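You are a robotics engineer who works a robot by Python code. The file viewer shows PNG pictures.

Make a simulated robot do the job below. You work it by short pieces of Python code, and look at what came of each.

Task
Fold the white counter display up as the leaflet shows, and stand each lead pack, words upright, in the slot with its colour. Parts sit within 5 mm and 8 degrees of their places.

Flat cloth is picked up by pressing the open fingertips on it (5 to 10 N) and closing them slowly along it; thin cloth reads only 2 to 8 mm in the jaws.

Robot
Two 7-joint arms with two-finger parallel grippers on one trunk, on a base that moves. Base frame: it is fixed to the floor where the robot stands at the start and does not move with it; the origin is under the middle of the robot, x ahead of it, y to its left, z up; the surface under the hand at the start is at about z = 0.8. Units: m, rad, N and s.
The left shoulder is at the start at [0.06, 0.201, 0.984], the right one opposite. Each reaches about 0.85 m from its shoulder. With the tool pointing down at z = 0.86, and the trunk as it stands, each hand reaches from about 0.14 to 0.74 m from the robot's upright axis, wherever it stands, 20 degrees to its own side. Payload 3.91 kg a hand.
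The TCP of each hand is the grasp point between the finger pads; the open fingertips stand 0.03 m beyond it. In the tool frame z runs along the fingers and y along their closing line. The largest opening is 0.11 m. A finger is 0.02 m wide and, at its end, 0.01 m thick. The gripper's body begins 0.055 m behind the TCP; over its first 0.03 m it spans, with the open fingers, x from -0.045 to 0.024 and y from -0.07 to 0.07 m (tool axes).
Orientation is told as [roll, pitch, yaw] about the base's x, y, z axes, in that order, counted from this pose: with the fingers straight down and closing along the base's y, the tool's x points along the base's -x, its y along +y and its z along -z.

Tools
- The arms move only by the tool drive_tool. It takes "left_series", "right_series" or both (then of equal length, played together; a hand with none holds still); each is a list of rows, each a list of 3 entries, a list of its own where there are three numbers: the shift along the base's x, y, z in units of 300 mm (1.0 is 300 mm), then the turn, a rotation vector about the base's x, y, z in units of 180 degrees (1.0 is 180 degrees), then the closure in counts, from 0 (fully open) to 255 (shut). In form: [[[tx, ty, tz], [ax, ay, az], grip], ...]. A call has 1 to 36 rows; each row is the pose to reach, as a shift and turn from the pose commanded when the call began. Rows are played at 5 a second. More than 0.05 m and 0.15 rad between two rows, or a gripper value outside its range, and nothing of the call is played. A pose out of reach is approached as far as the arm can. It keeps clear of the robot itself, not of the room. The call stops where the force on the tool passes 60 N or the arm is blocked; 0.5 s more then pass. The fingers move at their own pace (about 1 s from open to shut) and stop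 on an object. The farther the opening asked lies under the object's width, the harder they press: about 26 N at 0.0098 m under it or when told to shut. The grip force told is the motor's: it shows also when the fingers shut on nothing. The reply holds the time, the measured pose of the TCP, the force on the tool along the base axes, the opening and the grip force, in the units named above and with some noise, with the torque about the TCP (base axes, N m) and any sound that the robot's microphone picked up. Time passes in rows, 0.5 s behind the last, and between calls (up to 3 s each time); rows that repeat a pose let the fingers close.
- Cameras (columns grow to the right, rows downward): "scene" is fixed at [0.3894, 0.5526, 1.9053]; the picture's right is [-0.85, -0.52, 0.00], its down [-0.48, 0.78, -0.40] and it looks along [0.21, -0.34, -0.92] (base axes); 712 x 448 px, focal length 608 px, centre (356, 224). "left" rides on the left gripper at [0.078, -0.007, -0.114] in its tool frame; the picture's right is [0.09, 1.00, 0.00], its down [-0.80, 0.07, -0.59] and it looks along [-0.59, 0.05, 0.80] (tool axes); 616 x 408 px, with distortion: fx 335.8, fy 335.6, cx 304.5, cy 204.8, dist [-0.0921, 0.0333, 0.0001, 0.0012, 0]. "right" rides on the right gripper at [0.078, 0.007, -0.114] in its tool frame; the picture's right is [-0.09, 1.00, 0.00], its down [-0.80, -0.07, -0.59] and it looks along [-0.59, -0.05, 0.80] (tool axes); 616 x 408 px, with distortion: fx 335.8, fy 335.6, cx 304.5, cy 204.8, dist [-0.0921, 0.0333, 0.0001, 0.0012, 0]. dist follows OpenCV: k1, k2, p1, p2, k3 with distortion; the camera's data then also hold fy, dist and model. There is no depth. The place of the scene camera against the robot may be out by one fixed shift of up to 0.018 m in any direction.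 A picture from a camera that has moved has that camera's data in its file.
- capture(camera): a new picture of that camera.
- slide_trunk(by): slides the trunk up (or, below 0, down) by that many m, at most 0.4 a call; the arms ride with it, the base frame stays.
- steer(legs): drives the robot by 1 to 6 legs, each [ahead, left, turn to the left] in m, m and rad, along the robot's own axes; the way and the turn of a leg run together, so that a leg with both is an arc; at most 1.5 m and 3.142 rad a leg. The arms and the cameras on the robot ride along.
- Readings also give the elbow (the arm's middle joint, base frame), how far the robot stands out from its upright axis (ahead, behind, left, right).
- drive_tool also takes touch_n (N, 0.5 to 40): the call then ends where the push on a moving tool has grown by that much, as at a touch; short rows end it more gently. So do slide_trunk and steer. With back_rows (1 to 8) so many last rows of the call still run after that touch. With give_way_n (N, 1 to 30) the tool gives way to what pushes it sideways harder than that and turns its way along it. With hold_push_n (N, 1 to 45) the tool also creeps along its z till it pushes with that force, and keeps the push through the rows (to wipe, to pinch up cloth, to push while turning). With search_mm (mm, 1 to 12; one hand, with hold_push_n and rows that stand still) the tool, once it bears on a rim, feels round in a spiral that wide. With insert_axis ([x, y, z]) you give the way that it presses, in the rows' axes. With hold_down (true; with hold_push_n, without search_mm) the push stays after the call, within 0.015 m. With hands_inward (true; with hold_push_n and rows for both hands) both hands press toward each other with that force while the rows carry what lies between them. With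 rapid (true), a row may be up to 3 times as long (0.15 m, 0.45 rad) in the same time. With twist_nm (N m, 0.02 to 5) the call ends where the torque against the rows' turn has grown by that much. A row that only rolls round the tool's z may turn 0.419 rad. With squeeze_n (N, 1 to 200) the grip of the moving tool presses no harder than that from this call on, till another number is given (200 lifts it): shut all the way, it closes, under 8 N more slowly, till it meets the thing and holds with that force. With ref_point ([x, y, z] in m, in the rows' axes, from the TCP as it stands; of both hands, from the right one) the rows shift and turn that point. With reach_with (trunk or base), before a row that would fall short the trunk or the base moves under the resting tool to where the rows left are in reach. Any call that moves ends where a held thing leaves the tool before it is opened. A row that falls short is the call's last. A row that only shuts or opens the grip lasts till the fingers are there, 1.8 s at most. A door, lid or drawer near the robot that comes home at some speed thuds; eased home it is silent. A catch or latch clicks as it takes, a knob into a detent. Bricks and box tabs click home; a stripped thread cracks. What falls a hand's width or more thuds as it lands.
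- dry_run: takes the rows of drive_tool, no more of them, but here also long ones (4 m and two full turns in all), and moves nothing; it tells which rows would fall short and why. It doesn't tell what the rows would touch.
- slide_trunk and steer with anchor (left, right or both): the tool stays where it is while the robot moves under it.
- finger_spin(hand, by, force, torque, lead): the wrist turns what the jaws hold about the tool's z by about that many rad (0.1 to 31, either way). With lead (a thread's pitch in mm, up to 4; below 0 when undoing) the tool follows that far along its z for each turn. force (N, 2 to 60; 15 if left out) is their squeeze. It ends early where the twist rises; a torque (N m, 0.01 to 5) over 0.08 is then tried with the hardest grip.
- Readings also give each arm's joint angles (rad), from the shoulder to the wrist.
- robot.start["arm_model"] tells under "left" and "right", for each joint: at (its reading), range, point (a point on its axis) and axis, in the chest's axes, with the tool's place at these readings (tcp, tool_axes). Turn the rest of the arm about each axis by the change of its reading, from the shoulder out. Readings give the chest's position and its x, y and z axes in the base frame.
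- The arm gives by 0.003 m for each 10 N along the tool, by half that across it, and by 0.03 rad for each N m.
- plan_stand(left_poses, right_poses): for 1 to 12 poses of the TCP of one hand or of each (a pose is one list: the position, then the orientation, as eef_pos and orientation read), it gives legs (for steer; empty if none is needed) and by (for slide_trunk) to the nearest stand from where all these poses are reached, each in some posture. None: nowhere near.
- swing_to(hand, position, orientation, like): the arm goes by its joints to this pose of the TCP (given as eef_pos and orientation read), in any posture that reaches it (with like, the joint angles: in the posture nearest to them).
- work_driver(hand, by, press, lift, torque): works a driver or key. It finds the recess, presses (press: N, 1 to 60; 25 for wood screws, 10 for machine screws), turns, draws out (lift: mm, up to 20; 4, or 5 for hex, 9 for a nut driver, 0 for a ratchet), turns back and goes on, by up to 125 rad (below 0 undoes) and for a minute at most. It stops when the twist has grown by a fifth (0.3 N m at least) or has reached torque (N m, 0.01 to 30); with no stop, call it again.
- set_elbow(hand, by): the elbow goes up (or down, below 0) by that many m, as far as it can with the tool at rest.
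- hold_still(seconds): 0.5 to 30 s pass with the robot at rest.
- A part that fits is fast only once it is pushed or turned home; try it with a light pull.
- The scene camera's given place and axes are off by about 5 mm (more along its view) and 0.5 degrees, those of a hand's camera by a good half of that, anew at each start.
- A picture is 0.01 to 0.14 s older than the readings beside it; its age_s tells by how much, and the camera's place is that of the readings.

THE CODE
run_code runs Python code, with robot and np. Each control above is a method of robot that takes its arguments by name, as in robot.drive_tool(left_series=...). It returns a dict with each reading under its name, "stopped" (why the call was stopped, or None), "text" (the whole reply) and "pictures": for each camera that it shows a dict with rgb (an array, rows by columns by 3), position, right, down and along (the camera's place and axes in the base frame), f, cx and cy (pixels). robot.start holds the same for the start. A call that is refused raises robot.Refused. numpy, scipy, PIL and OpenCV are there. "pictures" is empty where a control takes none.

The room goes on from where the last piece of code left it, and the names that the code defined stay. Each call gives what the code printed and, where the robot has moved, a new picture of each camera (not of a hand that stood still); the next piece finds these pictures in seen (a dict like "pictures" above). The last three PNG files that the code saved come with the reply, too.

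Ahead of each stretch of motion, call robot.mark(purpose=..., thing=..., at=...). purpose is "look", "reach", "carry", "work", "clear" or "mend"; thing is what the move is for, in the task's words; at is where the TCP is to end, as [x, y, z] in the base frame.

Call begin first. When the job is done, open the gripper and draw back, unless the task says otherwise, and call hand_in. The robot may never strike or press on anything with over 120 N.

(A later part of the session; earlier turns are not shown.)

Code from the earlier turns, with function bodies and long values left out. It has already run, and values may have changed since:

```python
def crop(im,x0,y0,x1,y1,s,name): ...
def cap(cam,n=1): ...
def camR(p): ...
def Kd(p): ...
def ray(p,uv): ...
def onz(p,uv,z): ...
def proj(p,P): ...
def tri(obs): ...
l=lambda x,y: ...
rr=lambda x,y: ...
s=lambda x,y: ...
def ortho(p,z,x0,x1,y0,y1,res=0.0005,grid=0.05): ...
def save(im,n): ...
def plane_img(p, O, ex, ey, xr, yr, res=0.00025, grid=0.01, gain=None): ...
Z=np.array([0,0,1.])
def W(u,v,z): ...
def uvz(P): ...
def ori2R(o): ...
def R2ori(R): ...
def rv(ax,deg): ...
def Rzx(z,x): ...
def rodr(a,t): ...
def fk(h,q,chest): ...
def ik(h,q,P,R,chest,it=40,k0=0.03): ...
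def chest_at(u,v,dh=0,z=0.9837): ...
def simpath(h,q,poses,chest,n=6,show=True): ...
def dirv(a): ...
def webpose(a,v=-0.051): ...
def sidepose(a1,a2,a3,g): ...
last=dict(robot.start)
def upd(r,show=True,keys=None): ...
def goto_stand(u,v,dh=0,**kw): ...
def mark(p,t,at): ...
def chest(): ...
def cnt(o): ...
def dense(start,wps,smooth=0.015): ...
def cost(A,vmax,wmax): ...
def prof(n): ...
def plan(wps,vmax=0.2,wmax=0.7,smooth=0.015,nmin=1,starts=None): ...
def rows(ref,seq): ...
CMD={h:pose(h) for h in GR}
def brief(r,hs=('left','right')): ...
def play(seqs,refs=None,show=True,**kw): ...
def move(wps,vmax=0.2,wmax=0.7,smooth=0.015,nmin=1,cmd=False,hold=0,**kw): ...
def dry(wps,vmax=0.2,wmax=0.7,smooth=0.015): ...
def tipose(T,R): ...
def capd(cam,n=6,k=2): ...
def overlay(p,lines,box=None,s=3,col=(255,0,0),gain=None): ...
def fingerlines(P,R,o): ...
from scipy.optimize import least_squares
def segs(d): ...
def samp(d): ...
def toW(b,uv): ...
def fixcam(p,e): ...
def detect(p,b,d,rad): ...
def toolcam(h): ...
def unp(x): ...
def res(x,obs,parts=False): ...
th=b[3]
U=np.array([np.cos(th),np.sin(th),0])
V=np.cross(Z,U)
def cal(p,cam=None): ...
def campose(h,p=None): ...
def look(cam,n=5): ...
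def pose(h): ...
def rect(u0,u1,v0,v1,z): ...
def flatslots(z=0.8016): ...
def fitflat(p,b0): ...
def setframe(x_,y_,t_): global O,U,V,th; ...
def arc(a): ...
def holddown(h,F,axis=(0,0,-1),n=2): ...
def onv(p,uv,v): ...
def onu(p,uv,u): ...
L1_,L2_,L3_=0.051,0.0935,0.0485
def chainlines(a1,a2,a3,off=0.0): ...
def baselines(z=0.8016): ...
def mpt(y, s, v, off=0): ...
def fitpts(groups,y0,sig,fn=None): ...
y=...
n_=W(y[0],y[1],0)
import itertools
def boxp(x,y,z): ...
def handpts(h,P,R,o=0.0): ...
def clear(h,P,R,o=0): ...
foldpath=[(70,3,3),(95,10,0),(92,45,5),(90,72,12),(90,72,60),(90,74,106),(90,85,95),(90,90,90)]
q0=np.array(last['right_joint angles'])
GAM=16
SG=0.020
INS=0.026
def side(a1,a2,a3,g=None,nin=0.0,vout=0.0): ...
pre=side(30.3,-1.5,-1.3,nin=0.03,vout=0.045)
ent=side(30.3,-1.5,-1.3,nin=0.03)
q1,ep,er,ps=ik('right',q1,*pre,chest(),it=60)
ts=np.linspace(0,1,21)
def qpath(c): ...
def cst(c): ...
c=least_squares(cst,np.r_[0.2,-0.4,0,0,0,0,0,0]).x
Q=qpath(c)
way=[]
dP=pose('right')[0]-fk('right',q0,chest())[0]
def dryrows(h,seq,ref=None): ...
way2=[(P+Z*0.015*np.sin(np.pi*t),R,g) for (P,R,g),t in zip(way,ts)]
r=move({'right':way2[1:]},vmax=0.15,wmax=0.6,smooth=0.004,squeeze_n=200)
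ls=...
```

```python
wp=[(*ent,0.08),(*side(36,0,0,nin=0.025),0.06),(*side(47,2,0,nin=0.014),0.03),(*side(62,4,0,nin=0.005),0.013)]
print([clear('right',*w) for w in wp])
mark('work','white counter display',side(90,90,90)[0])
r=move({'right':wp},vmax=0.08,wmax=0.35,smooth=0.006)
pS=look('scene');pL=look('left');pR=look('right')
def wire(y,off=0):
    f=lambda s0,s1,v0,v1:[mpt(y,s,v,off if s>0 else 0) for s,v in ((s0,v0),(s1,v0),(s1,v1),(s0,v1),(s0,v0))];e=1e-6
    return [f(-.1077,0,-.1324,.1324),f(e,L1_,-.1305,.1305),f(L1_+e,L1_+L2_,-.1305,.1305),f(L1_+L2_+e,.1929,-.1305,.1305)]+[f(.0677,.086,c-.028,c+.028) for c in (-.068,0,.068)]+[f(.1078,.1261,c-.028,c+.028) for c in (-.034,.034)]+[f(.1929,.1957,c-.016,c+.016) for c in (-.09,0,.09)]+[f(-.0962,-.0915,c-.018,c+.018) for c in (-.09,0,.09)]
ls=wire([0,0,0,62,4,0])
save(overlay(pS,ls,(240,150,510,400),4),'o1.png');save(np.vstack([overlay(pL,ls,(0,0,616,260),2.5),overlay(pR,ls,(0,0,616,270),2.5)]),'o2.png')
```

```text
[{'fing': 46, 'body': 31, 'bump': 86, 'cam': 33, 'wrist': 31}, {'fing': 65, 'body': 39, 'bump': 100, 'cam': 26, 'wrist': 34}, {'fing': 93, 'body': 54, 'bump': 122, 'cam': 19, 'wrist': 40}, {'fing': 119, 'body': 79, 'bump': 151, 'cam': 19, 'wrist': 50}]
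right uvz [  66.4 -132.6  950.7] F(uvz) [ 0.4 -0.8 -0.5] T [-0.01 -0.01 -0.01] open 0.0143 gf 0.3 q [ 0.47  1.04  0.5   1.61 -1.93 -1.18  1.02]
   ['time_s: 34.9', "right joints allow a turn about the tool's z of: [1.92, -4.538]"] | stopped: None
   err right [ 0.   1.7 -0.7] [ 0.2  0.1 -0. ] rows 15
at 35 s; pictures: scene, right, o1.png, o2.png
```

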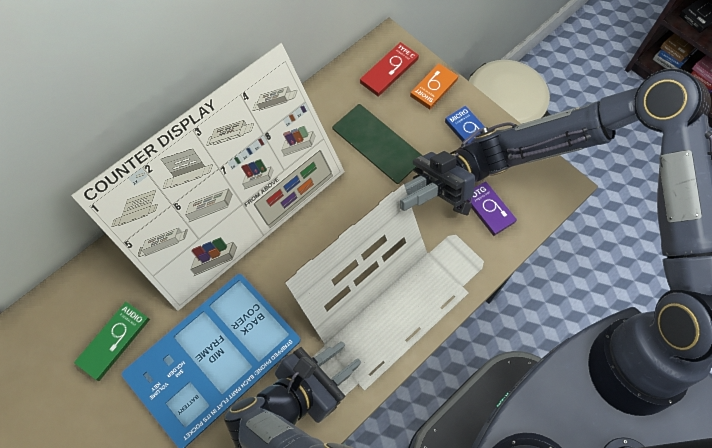

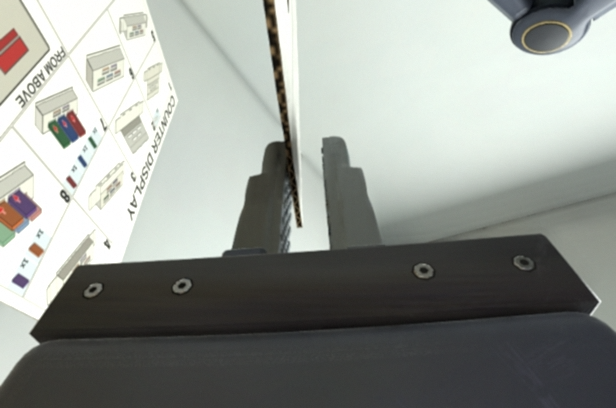

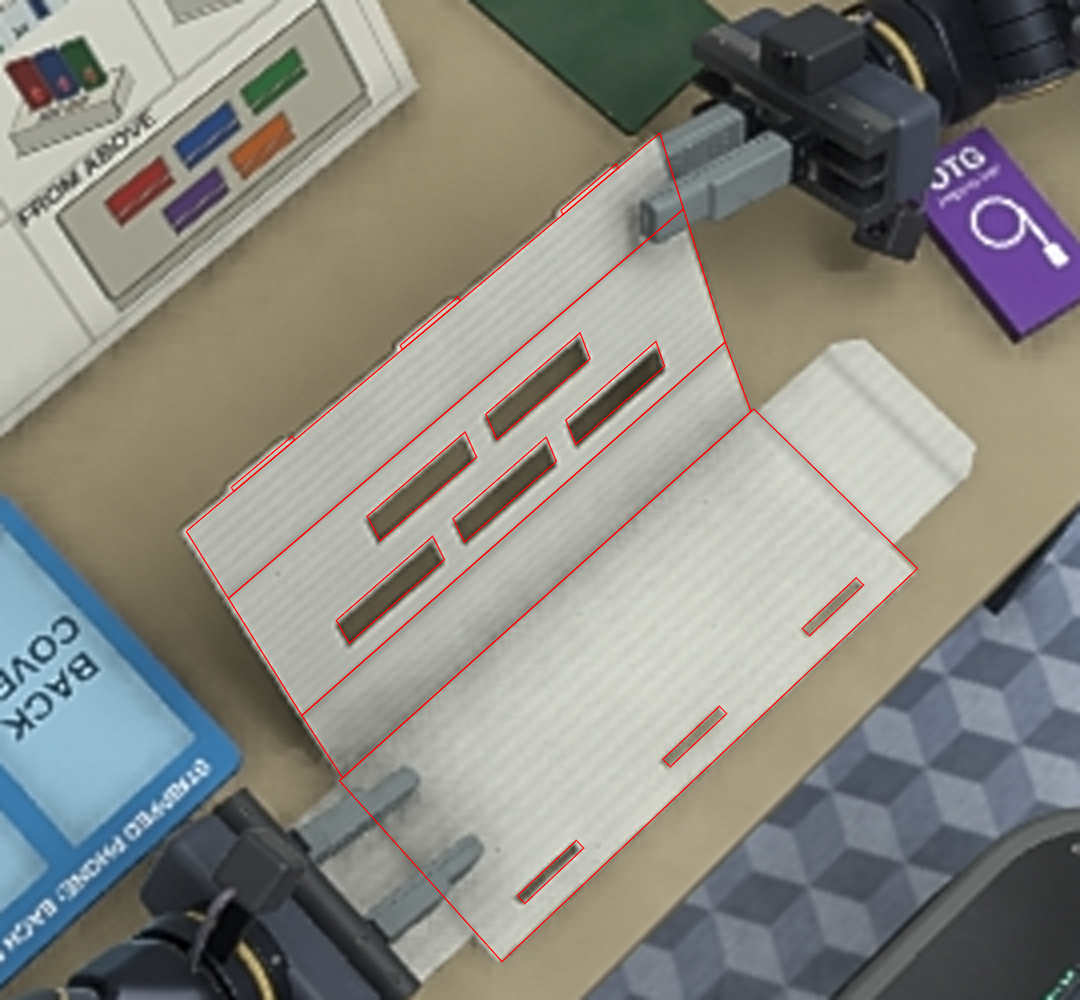

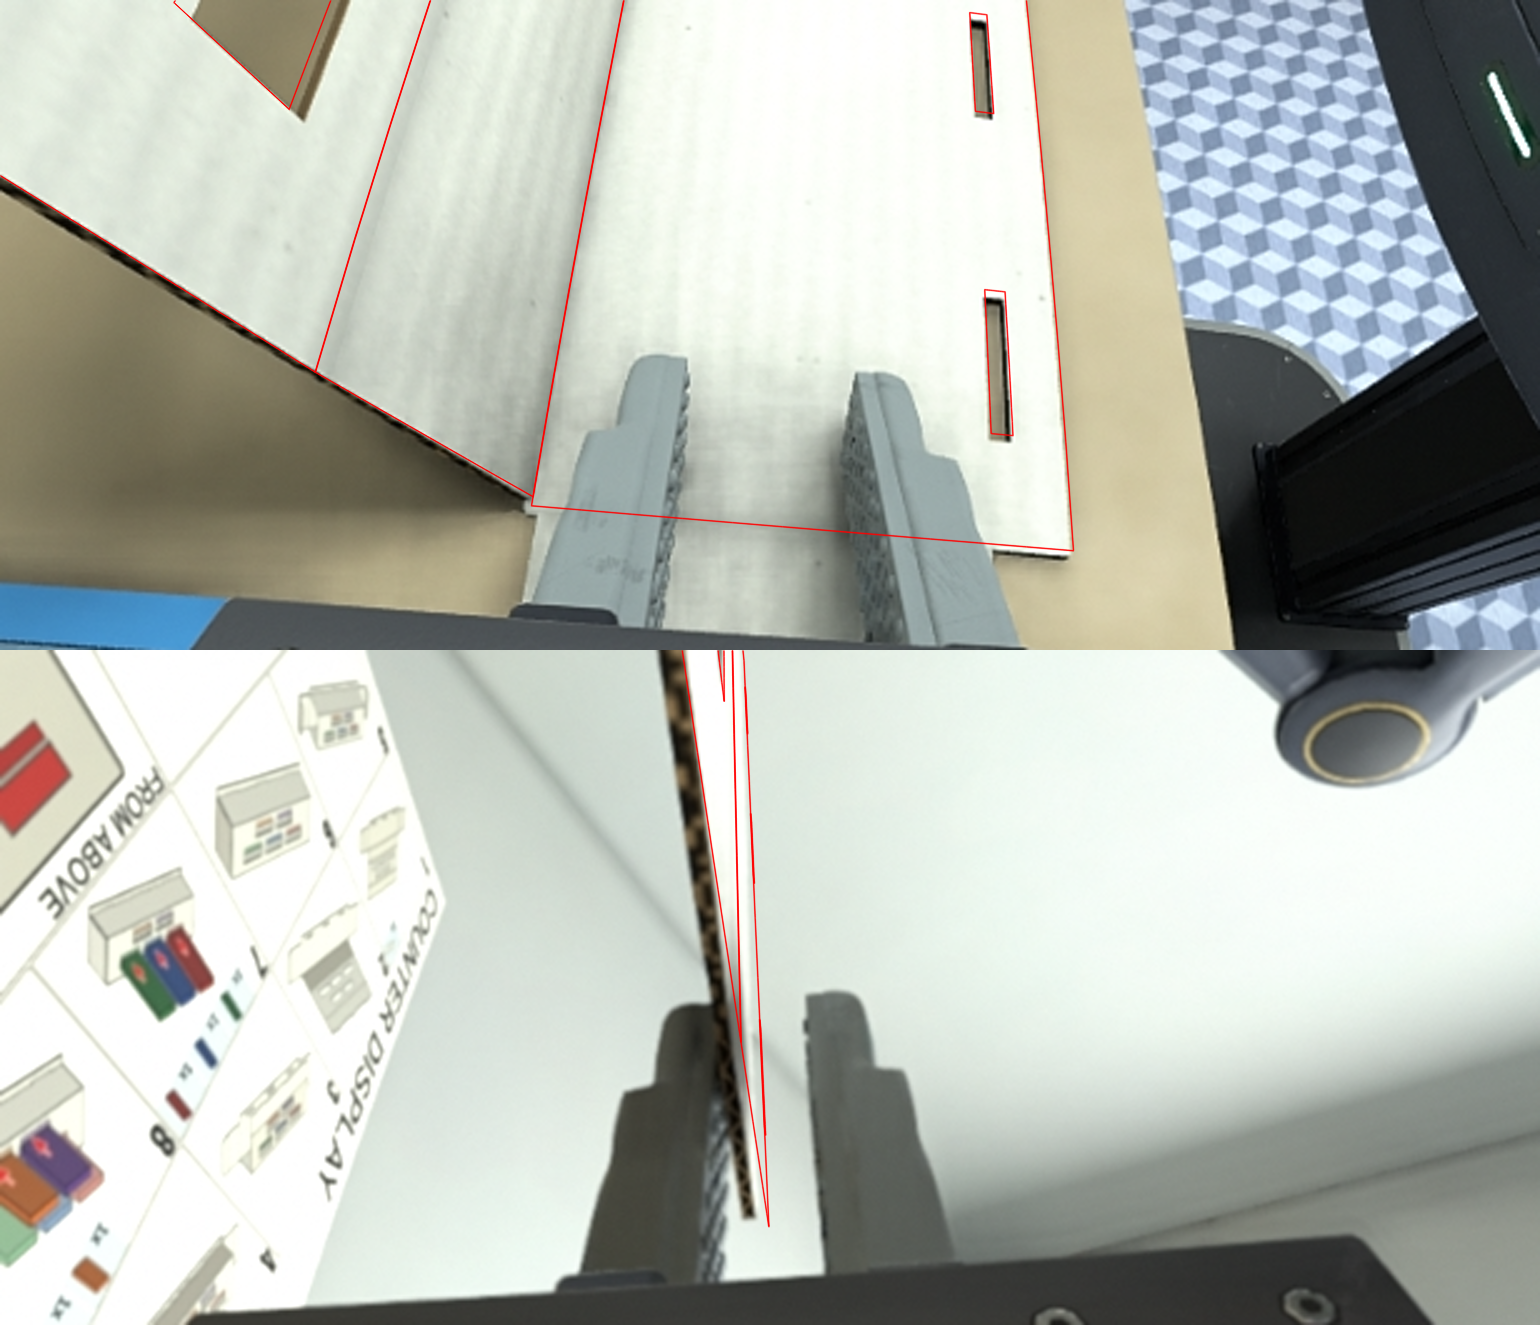

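```python
r=play({'right':[(*side(64,4,0),0.0)]*3})
Pg,Rg=pose('right');Pm,Rm=side(64,4,0);dloc=Rm.T@(Pg-Pm);dloc[1]=0;print(dloc)
def sideg(*c):
    P,R=side(*c);return (P+R@dloc,R,0.0)
def sweep(cs,n=8):
    return [sideg(*(np.array(a)+(np.array(b)-a)*t)) for a,b in zip(cs[:-1],cs[1:]) for t in np.linspace(0,1,n+1)[1:]]
def show3(y,off=0.0028):
    global pS,pL,pR
    pS=look('scene');pL=look('left');pR=look('right');ls=wire(y,off)
    save(overlay(pS,ls,(270,190,510,410),5),'o1.png');save(np.vstack([overlay(pL,ls,(0,0,616,270),2.5),overlay(pR,ls,(0,0,616,270),2.5)]),'o2.png')
if 0.0005<last['right_opening']<0.005:
    r=move({'right':sweep([(64,4,0),(90,8,0),(94,25,2),(92,50,6)])},vmax=0.07,wmax=0.35,smooth=0.002);brief(r,['left'])
    show3([0,0,0,92,50,6])
```

```text
right uvz [  65.5 -133.6  953.7] F(uvz) [-1.   3.4  0.3] T [-0.   -0.02 -0.09] open 0.0021 gf 25.9 q [ 0.47  1.03  0.5   1.61 -1.94 -1.19  1.  ]
   ['time_s: 35.6', "right joints allow a turn about the tool's z of: [1.92, -4.538]"] | stopped: None
   err right [-0.3  0.8  2. ] [-0.2  0.1  0.1] rows 3
[-0.0015  0.      0.0012]
right uvz [ -95.7 -134.   924.6] F(uvz) [-5.3 -2.4  5.7] T [0.15 0.13 0.52] open 0.0021 gf 25.7 q [ 0.65  1.    0.63  1.94 -2.36 -1.16 -0.37]
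   ['time_s: 40.4', "right joints allow a turn about the tool's z of: [3.665, -2.967]"] | stopped: None
   err right [-3.5 -0.4  1.8] [ 0.5 -0.2  1.3] rows 22
left uvz [-45.  135.3 826.9] F(uvz) [-0.8  0.1 18.8] T [-0.37  0.03  0.01] open 0.0303 gf 0.0 q [ 0.4   0.67 -0.18  1.77  0.71  1.2   0.58]
   ['time_s: 40.4', "right joints allow a turn about the tool's z of: [3.665, -2.967]"] | stopped: None
at 40 s; pictures: scene, right, o1.png, o2.png
```

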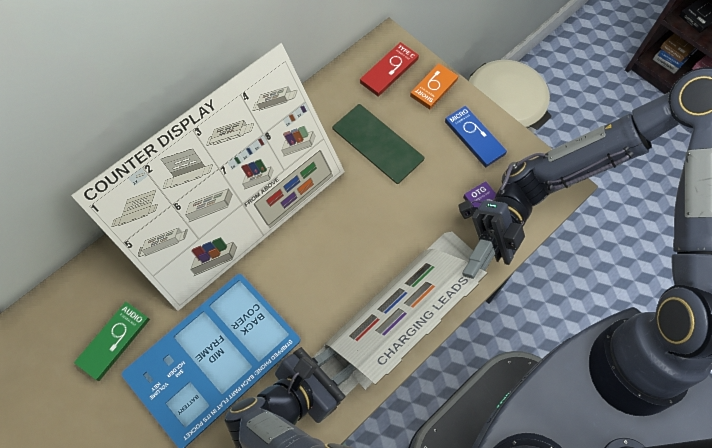

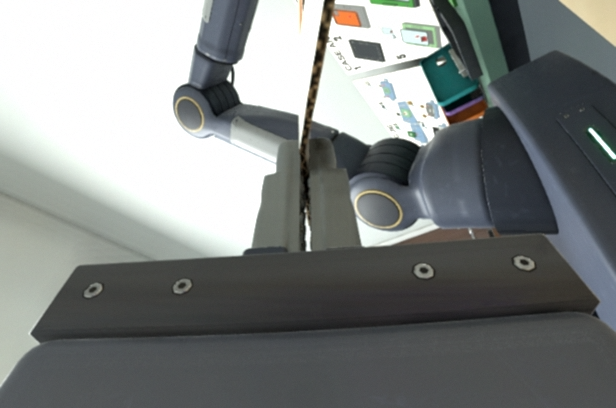

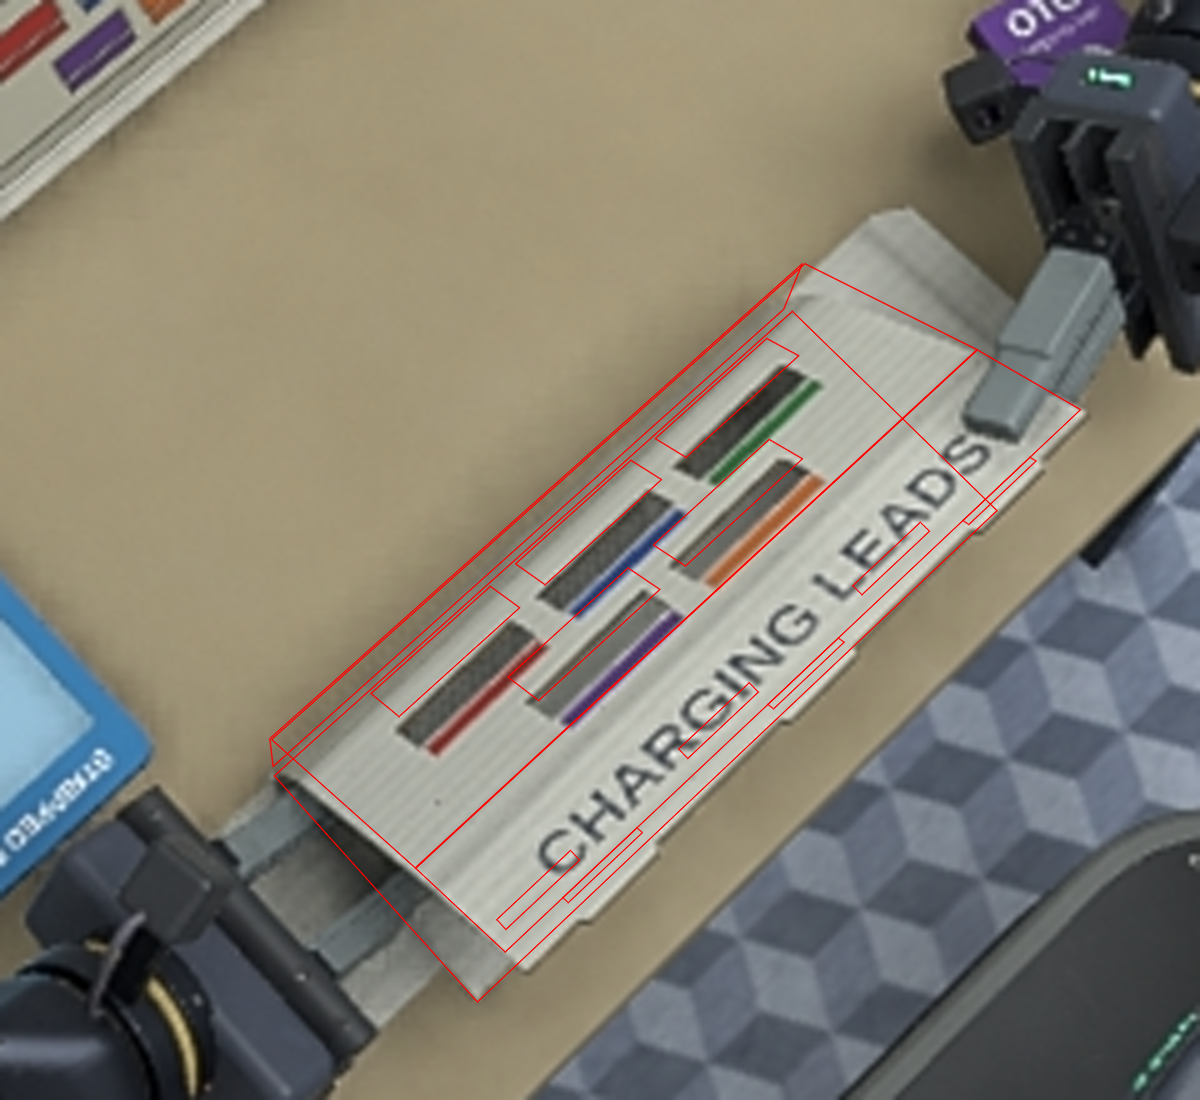

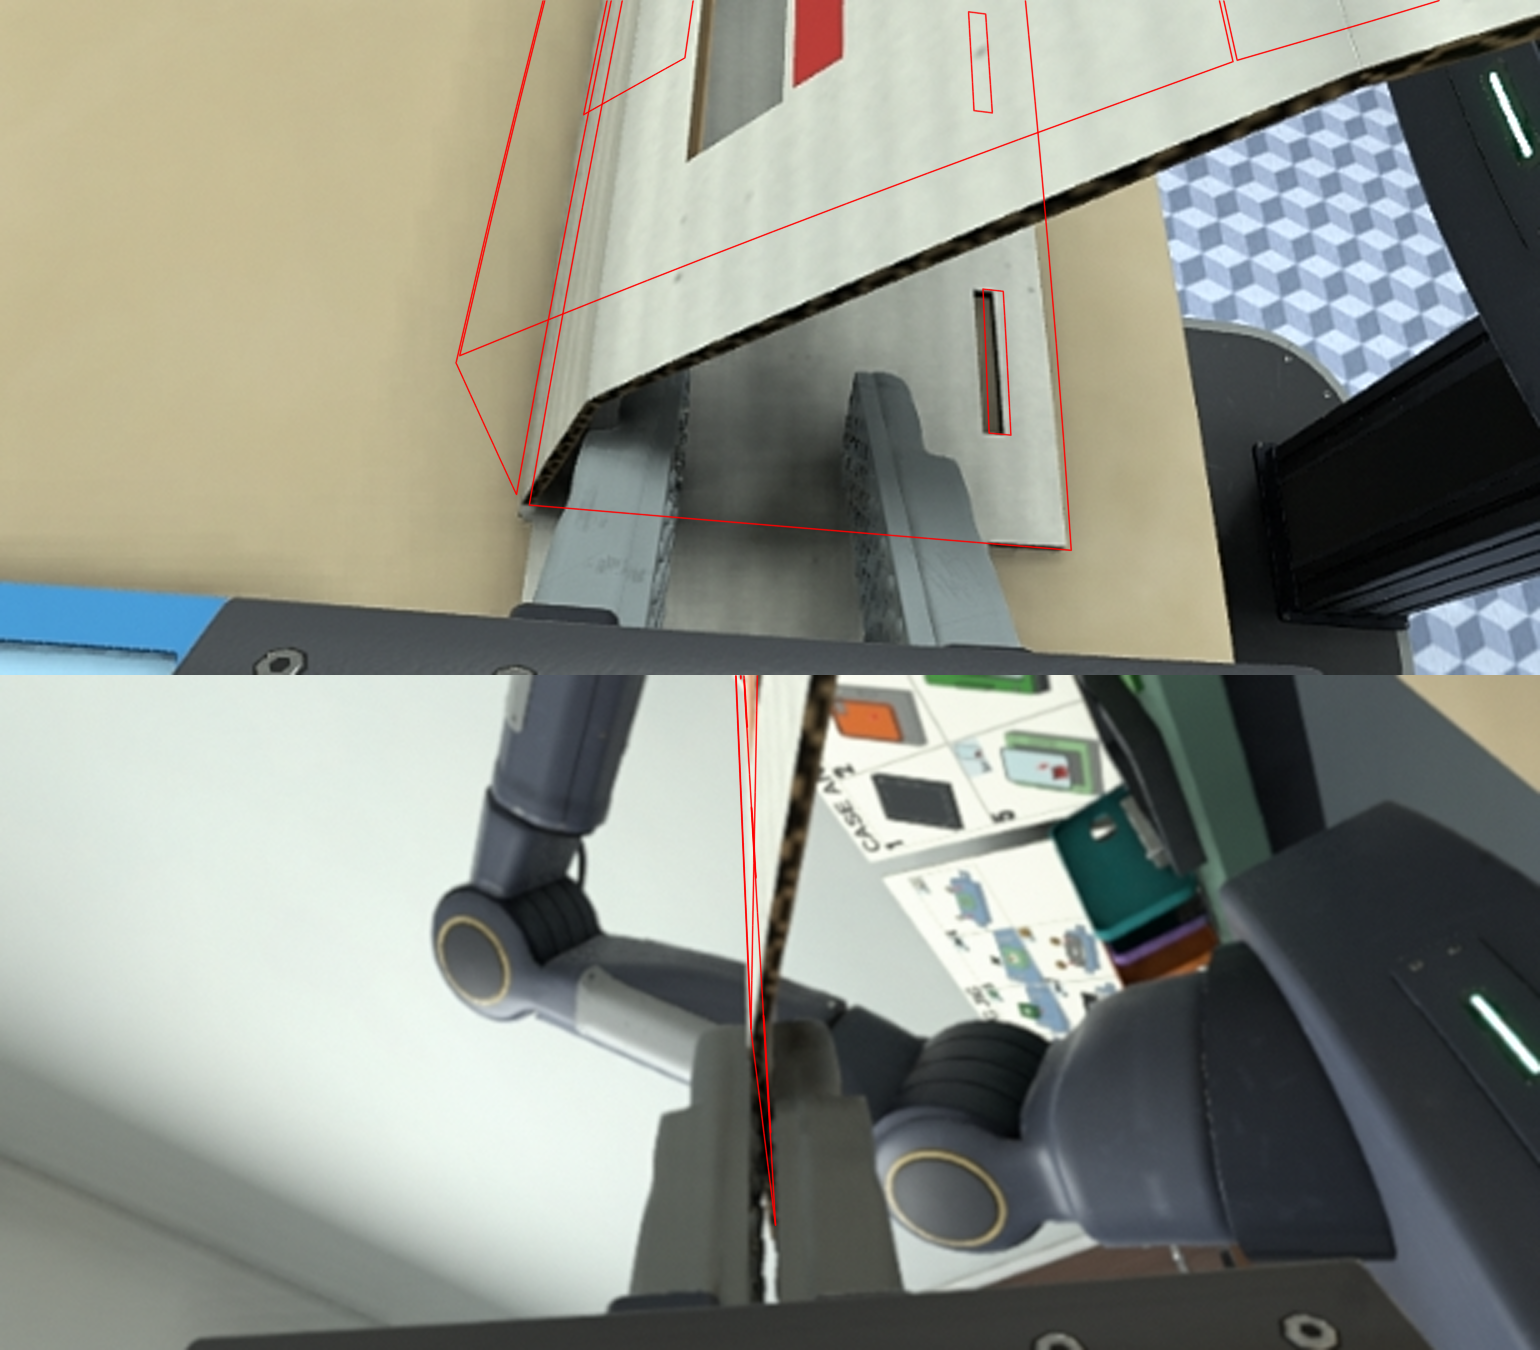

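```python
save(overlay(pS,[],(310,220,500,395),8),'o1.png');save(overlay(pL,[],(190,0,616,240),4),'o2.png');save(overlay(pR,[],(240,0,380,270),6,gain=(0,200)),'o3.png')
```

```text
at 40 s; pictures: o1.png, o2.png, o3.png
```

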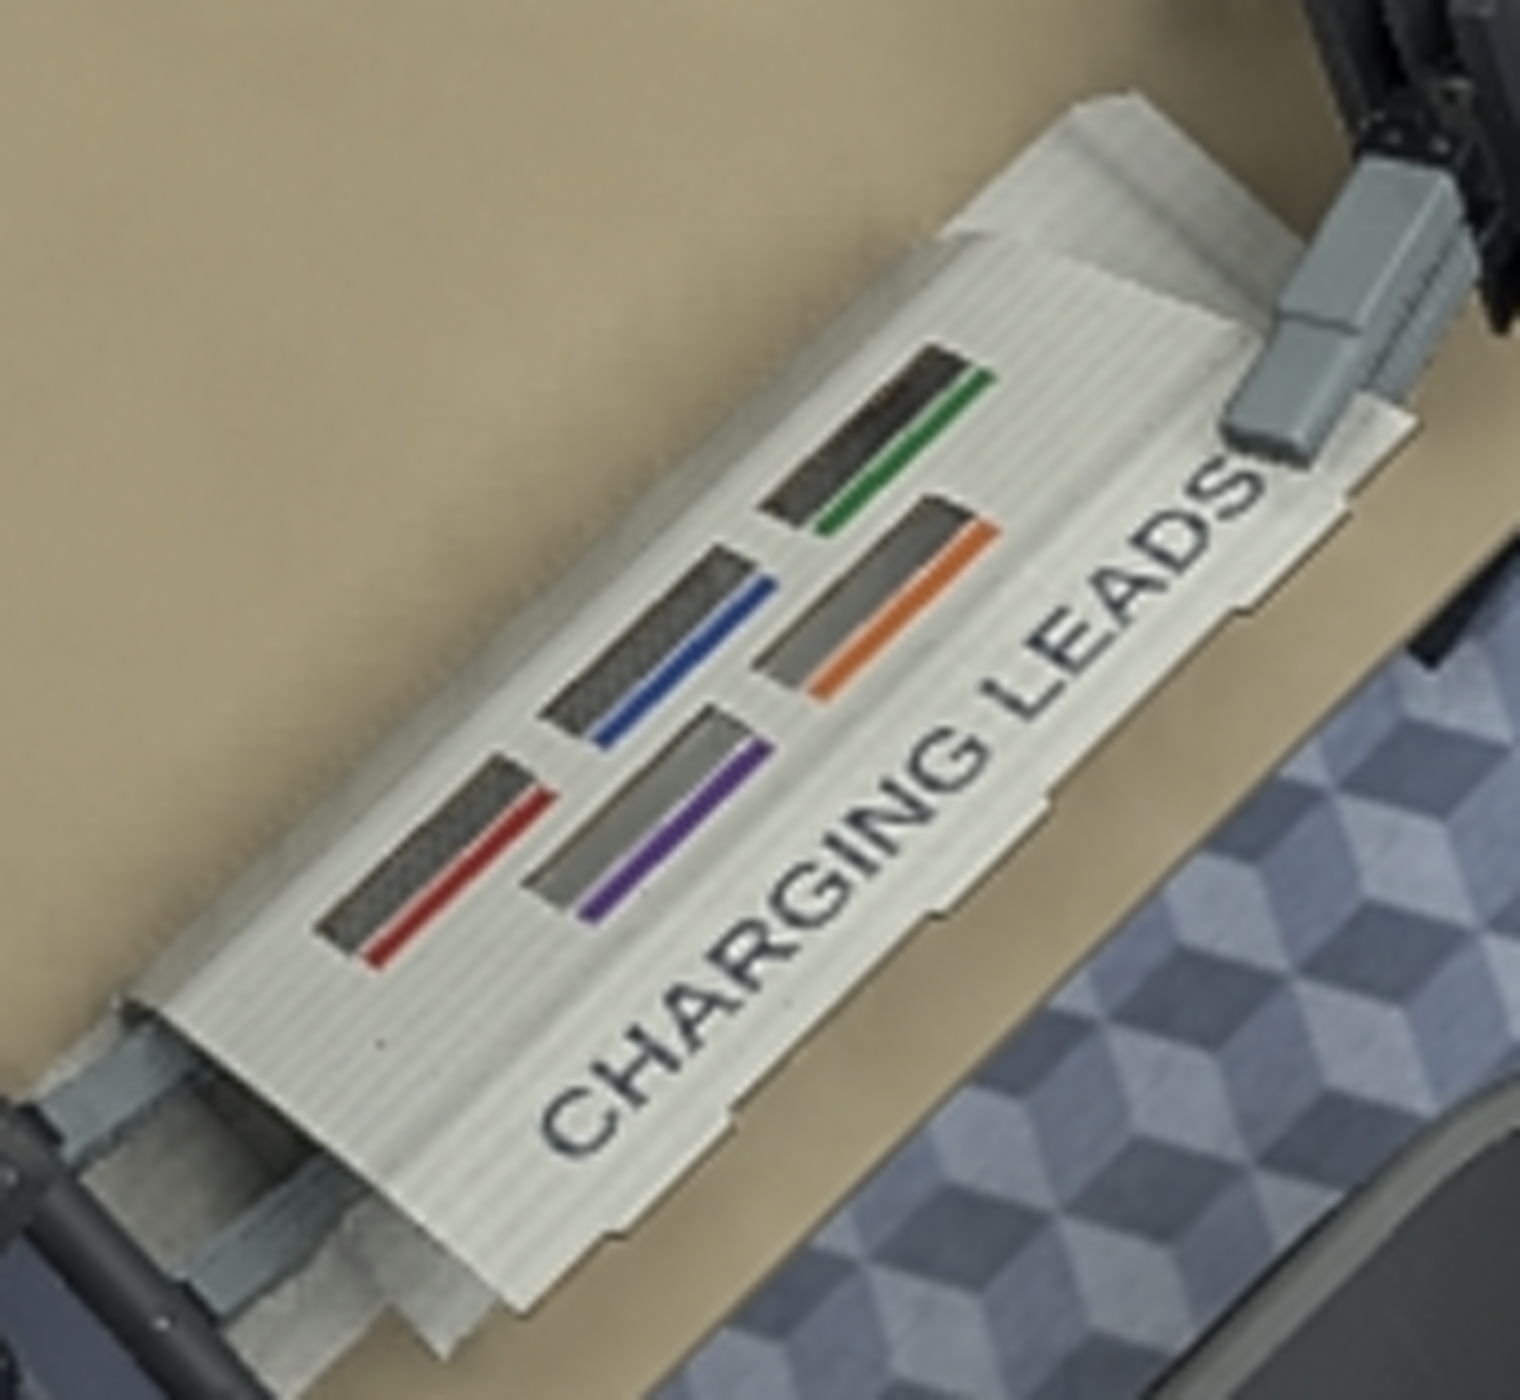

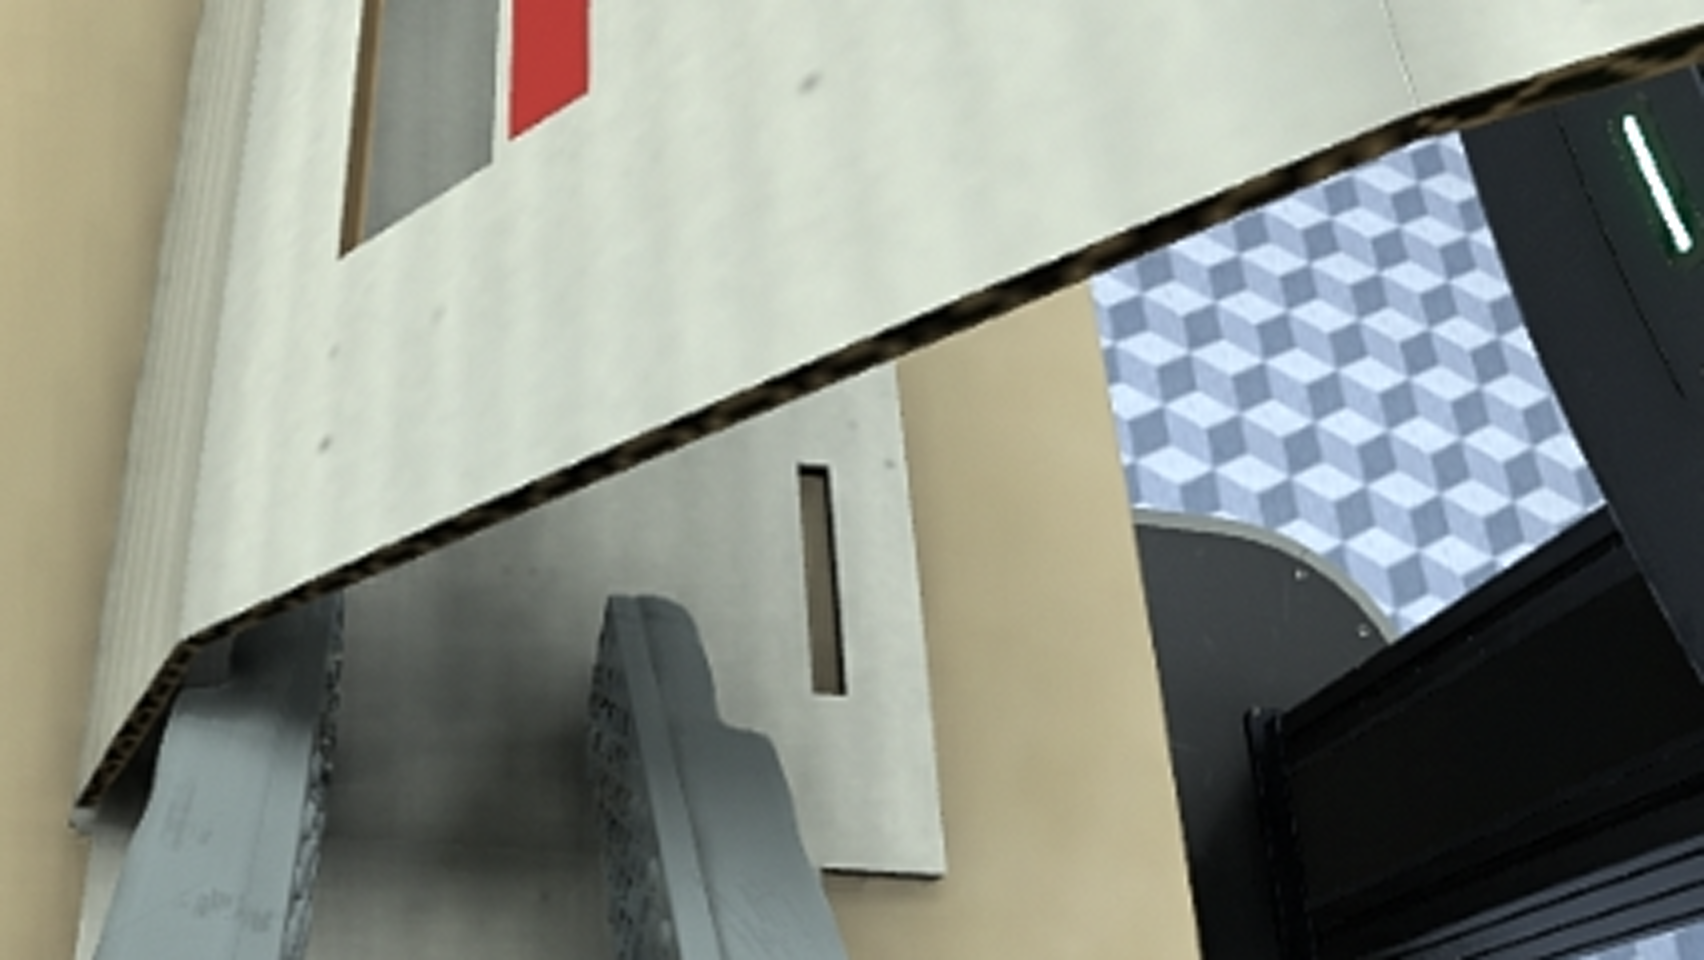

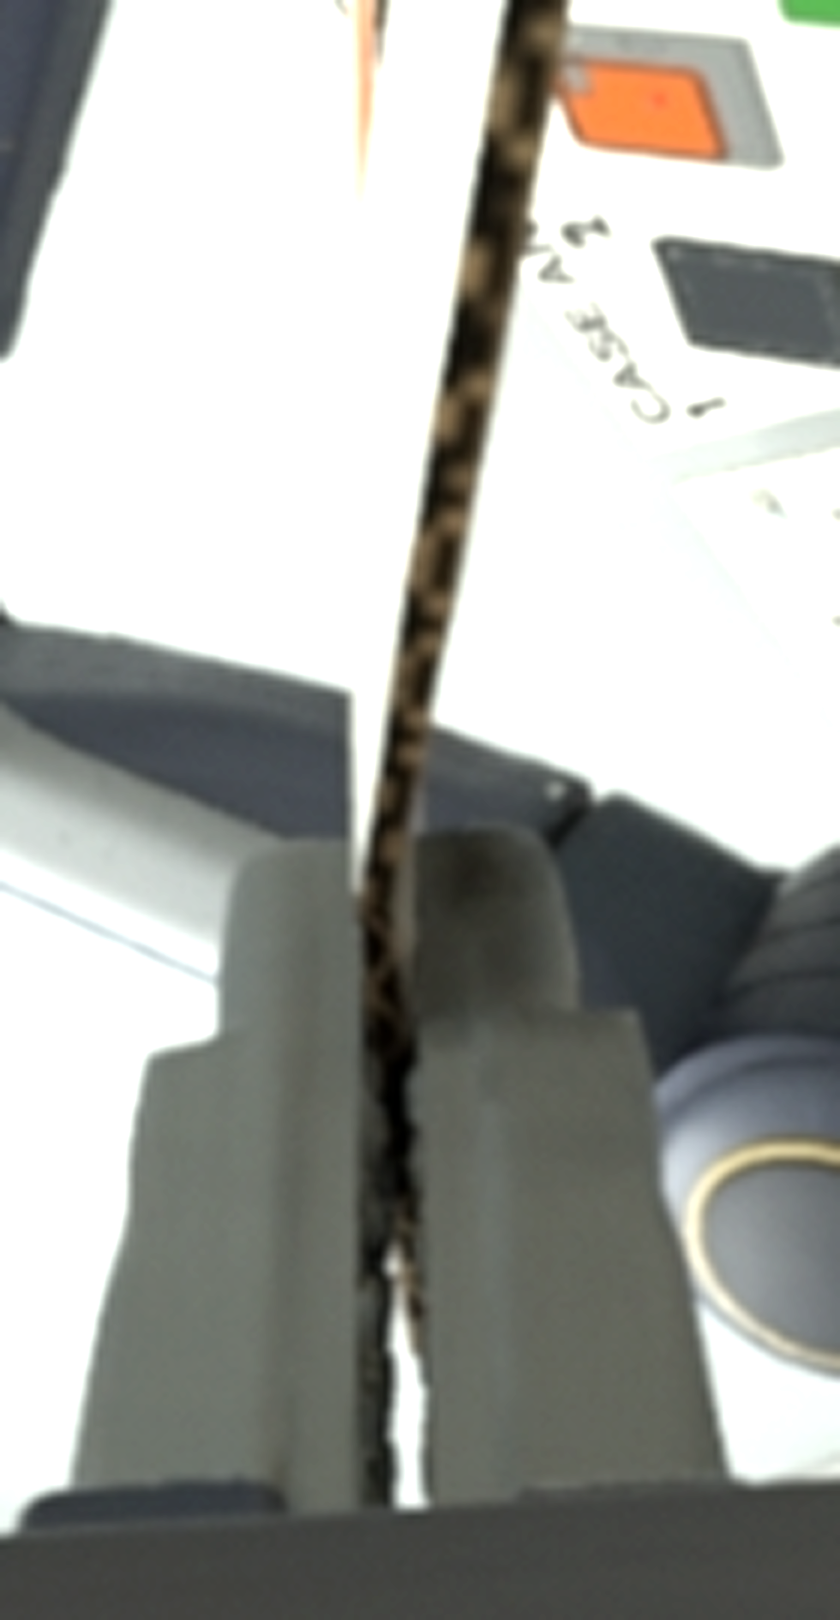

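```python
t_=0.0026
y=fitpts([(pS,(310,220),8,[(1418,420,.1929,-.1305,t_),(524,1312,.1929,.1305,t_),(445,1360,-.1077,.1324),(314,930,.0677,.096,t_),(351,958,.086,.096,t_),(930,343,.0677,-.096,t_),(972,364,.086,-.096,t_),(521,881,.1078,.062,t_),(976,514,.1261,-.062,t_),(1136,91,-.0105,-.1993),(1076,106,-.0015,-.186),(282,1403,-.0916,.186)]),
(pL,(190,0),4,[(337,261,.0677,.096,t_),(492,162,.086,.096,t_),(945,874,-.1077,.1324),(1418,106,L1_+L2_,.1305,t_),(183,641,L1_,.1305,t_),(813,693,-.0915,.108),(828,465,-.0962,.072)])],[0,0,0,112,25,10],[.01,.01,3,20,20,20])
print(y)
def inhand(y):
    P,R=pose('right');a=mpt(y,L1_+L2_+1e-6,-.1305,.0013);s_=mpt(y,L1_+L2_+.01,-.1305,.0013)-a;s_/=np.linalg.norm(s_);v_=mpt(y,L1_+L2_+1e-6,0,.0013)-a;v_/=np.linalg.norm(v_)
    F=np.c_[s_,v_,np.cross(s_,v_)];print('TCP in wall (s,v,n)',F.T@(P-a)*1000,'\ntool axes',(F.T@R).T)
inhand(y)
P,R=side(0,0,0);print(uvz(P+R@dloc)-[L1_+L2_,-.1305,.8008])
for uv in ((75,803),(183,641),(1418,106),(1700,22)): print(onv(pL,np.array(uv)/4+[190,0],.1305+y[1]))
```

```text
scene [[1.2, -1.0], [1.3, -0.3], [0.3, -1.0], [0.5, -1.1], [1.2, -0.8], [0.1, -1.1], [1.0, -1.1], [1.0, -0.5], [1.2, -0.9], [0.1, -0.5], [-0.4, -1.0], [-7.8, 8.8]]
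left [[1.1, -1.7], [1.3, -1.6], [-0.6, 0.8], [0.2, 0.0], [-1.3, 0.6], [-1.2, 0.7], [-0.9, 1.3]]
[  0.005    0.0012   1.6674 112.4331  23.3579  12.5889]
TCP in wall (s,v,n) [20.7516 -1.7691  2.222 ] 
tool axes [[-0.9616  0.2743 -0.    ]
 [ 0.003   0.0106  0.9999]
 [ 0.2743  0.9616 -0.0111]]
[ 0.0206 -0.0031  0.    ]
[0.0016 0.1317 0.8018]
[-0.0171  0.1317  0.8476]
[-0.0825  0.1317  0.9151]
[-0.0911  0.1317  0.9207]
at 40 s; pictures: none, as the robot has not moved
```

```python
y=fitpts([(pS,(310,220),8,[(1418,420,.1929,-.1305,t_),(524,1312,.1929,.1305,t_),(445,1360,-.1077,.1324),(314,930,.0677,.096,t_),(351,958,.086,.096,t_),(930,343,.0677,-.096,t_),(972,364,.086,-.096,t_),(521,881,.1078,.062,t_),(976,514,.1261,-.062,t_),(1136,91,-.0105,-.1993),(1076,106,-.0015,-.186)]),
(pL,(190,0),4,[(337,261,.0677,.096,t_),(492,162,.086,.096,t_),(945,874,-.1077,.1324),(1418,106,L1_+L2_,.1305,t_),(183,641,L1_,.1305,t_),(813,693,-.0915,.108),(828,465,-.0962,.072)])],[0,0,0,112,25,10],[.01,.01,3,20,20,20])
print(y);inhand(y)
def reframe(y): n_=W(y[0],y[1],0);setframe(n_[0],n_[1],th+np.radians(y[2]))
cR=CMD['right']
reframe(y)
r=holddown('left',35,n=3)
c0=tuple(y[3:6])
wp=sweep([c0,(112,42,16),(108,52,30)])
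print(uvz(sideg(*c0)[0]),uvz(pose('right')[0]),uvz(cR[0]),[clear('right',*w[:2]) for w in wp[3::4]])
```

```text
scene [[0.5, -0.6], [0.1, 0.4], [-0.4, 0.2], [-0.3, -0.1], [0.3, 0.1], [-0.4, -0.3], [0.5, -0.4], [0.2, 0.4], [0.5, -0.1], [-0.1, 0.4], [-0.7, -0.2]]
left [[1.0, -1.6], [1.1, -1.5], [-0.3, 1.1], [0.2, -0.3], [-1.4, 0.8], [-0.8, 1.0], [-0.5, 1.6]]
[  0.0042   0.0027   1.599  112.0924  23.4451  11.6726]
TCP in wall (s,v,n) [20.141  -3.3459  2.7558] 
tool axes [[-0.9612  0.2753 -0.0195]
 [-0.0174  0.01    0.9998]
 [ 0.2754  0.9613 -0.0048]]
left uvz [-45.3 134.2 826.7] F(uvz) [-1.  -0.9 33.7] T [-0.66  0.14 -0.02] open 0.03 gf 0.0 q [ 0.4   0.68 -0.18  1.76  0.71  1.21  0.58]
right uvz [-103.8 -133.8  924.3] F(uvz) [-4.  -2.1  5.1] T [0.1  0.14 0.55] open 0.0021 gf 26.1 q [ 0.65  1.    0.63  1.94 -2.37 -1.16 -0.37]
   ['time_s: 41.2', "left joints allow a turn about the tool's z of: [5.061, -2.618]"] | stopped: None
[-0.1025 -0.1336  0.9273] [-0.1038 -0.1338  0.9243] [-0.1001 -0.1335  0.9229] [{'fing': 88, 'body': 39, 'bump': 89, 'cam': 38, 'wrist': 42}, {'fing': 75, 'body': 29, 'bump': 68, 'cam': 46, 'wrist': 36}, {'fing': 72, 'body': 30, 'bump': 58, 'cam': 63, 'wrist': 38}, {'fing': 63, 'body': 22, 'bump': 47, 'cam': 71, 'wrist': 40}]
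at 41 s; pictures: scene
```

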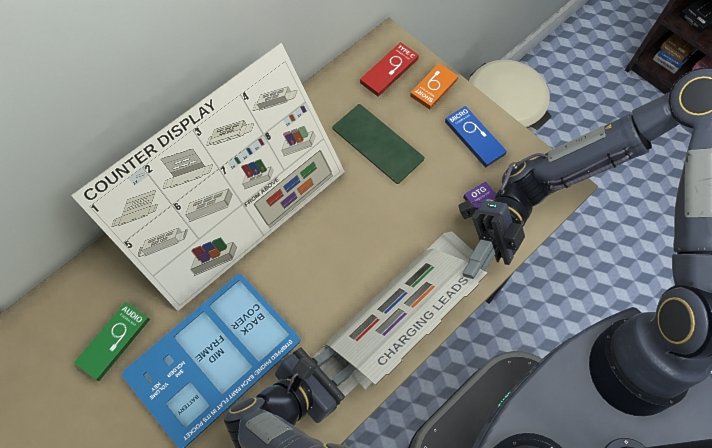

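```python
r=move({'right':wp},vmax=0.06,wmax=0.3,smooth=0.002,cmd=True);brief(r,['left'])
show3([0,0,0,108,52,30])
```

```text
right uvz [-124.9 -134.7  881.4] F(uvz) [-2.4 -0.5  0.5] T [0.1  0.22 0.01] open 0.0021 gf 26.0 q [ 0.66  1.    0.62  1.98 -2.54 -1.02 -1.02]
   ['time_s: 44.5', "right joints allow a turn about the tool's z of: [4.538, -2.269]"] | stopped: None
   err right [-0.7 -1.1  1. ] [0.2 0.2 0.2] rows 15
left uvz [-45.7 133.4 827. ] F(uvz) [-2.3  1.7 34.9] T [-0.71  0.14  0.03] open 0.0302 gf 0.0 q [ 0.41  0.68 -0.18  1.76  0.71  1.21  0.58]
   ['time_s: 44.5', "right joints allow a turn about the tool's z of: [4.538, -2.269]"] | stopped: None
at 44 s; pictures: scene, right, o1.png, o2.png
```

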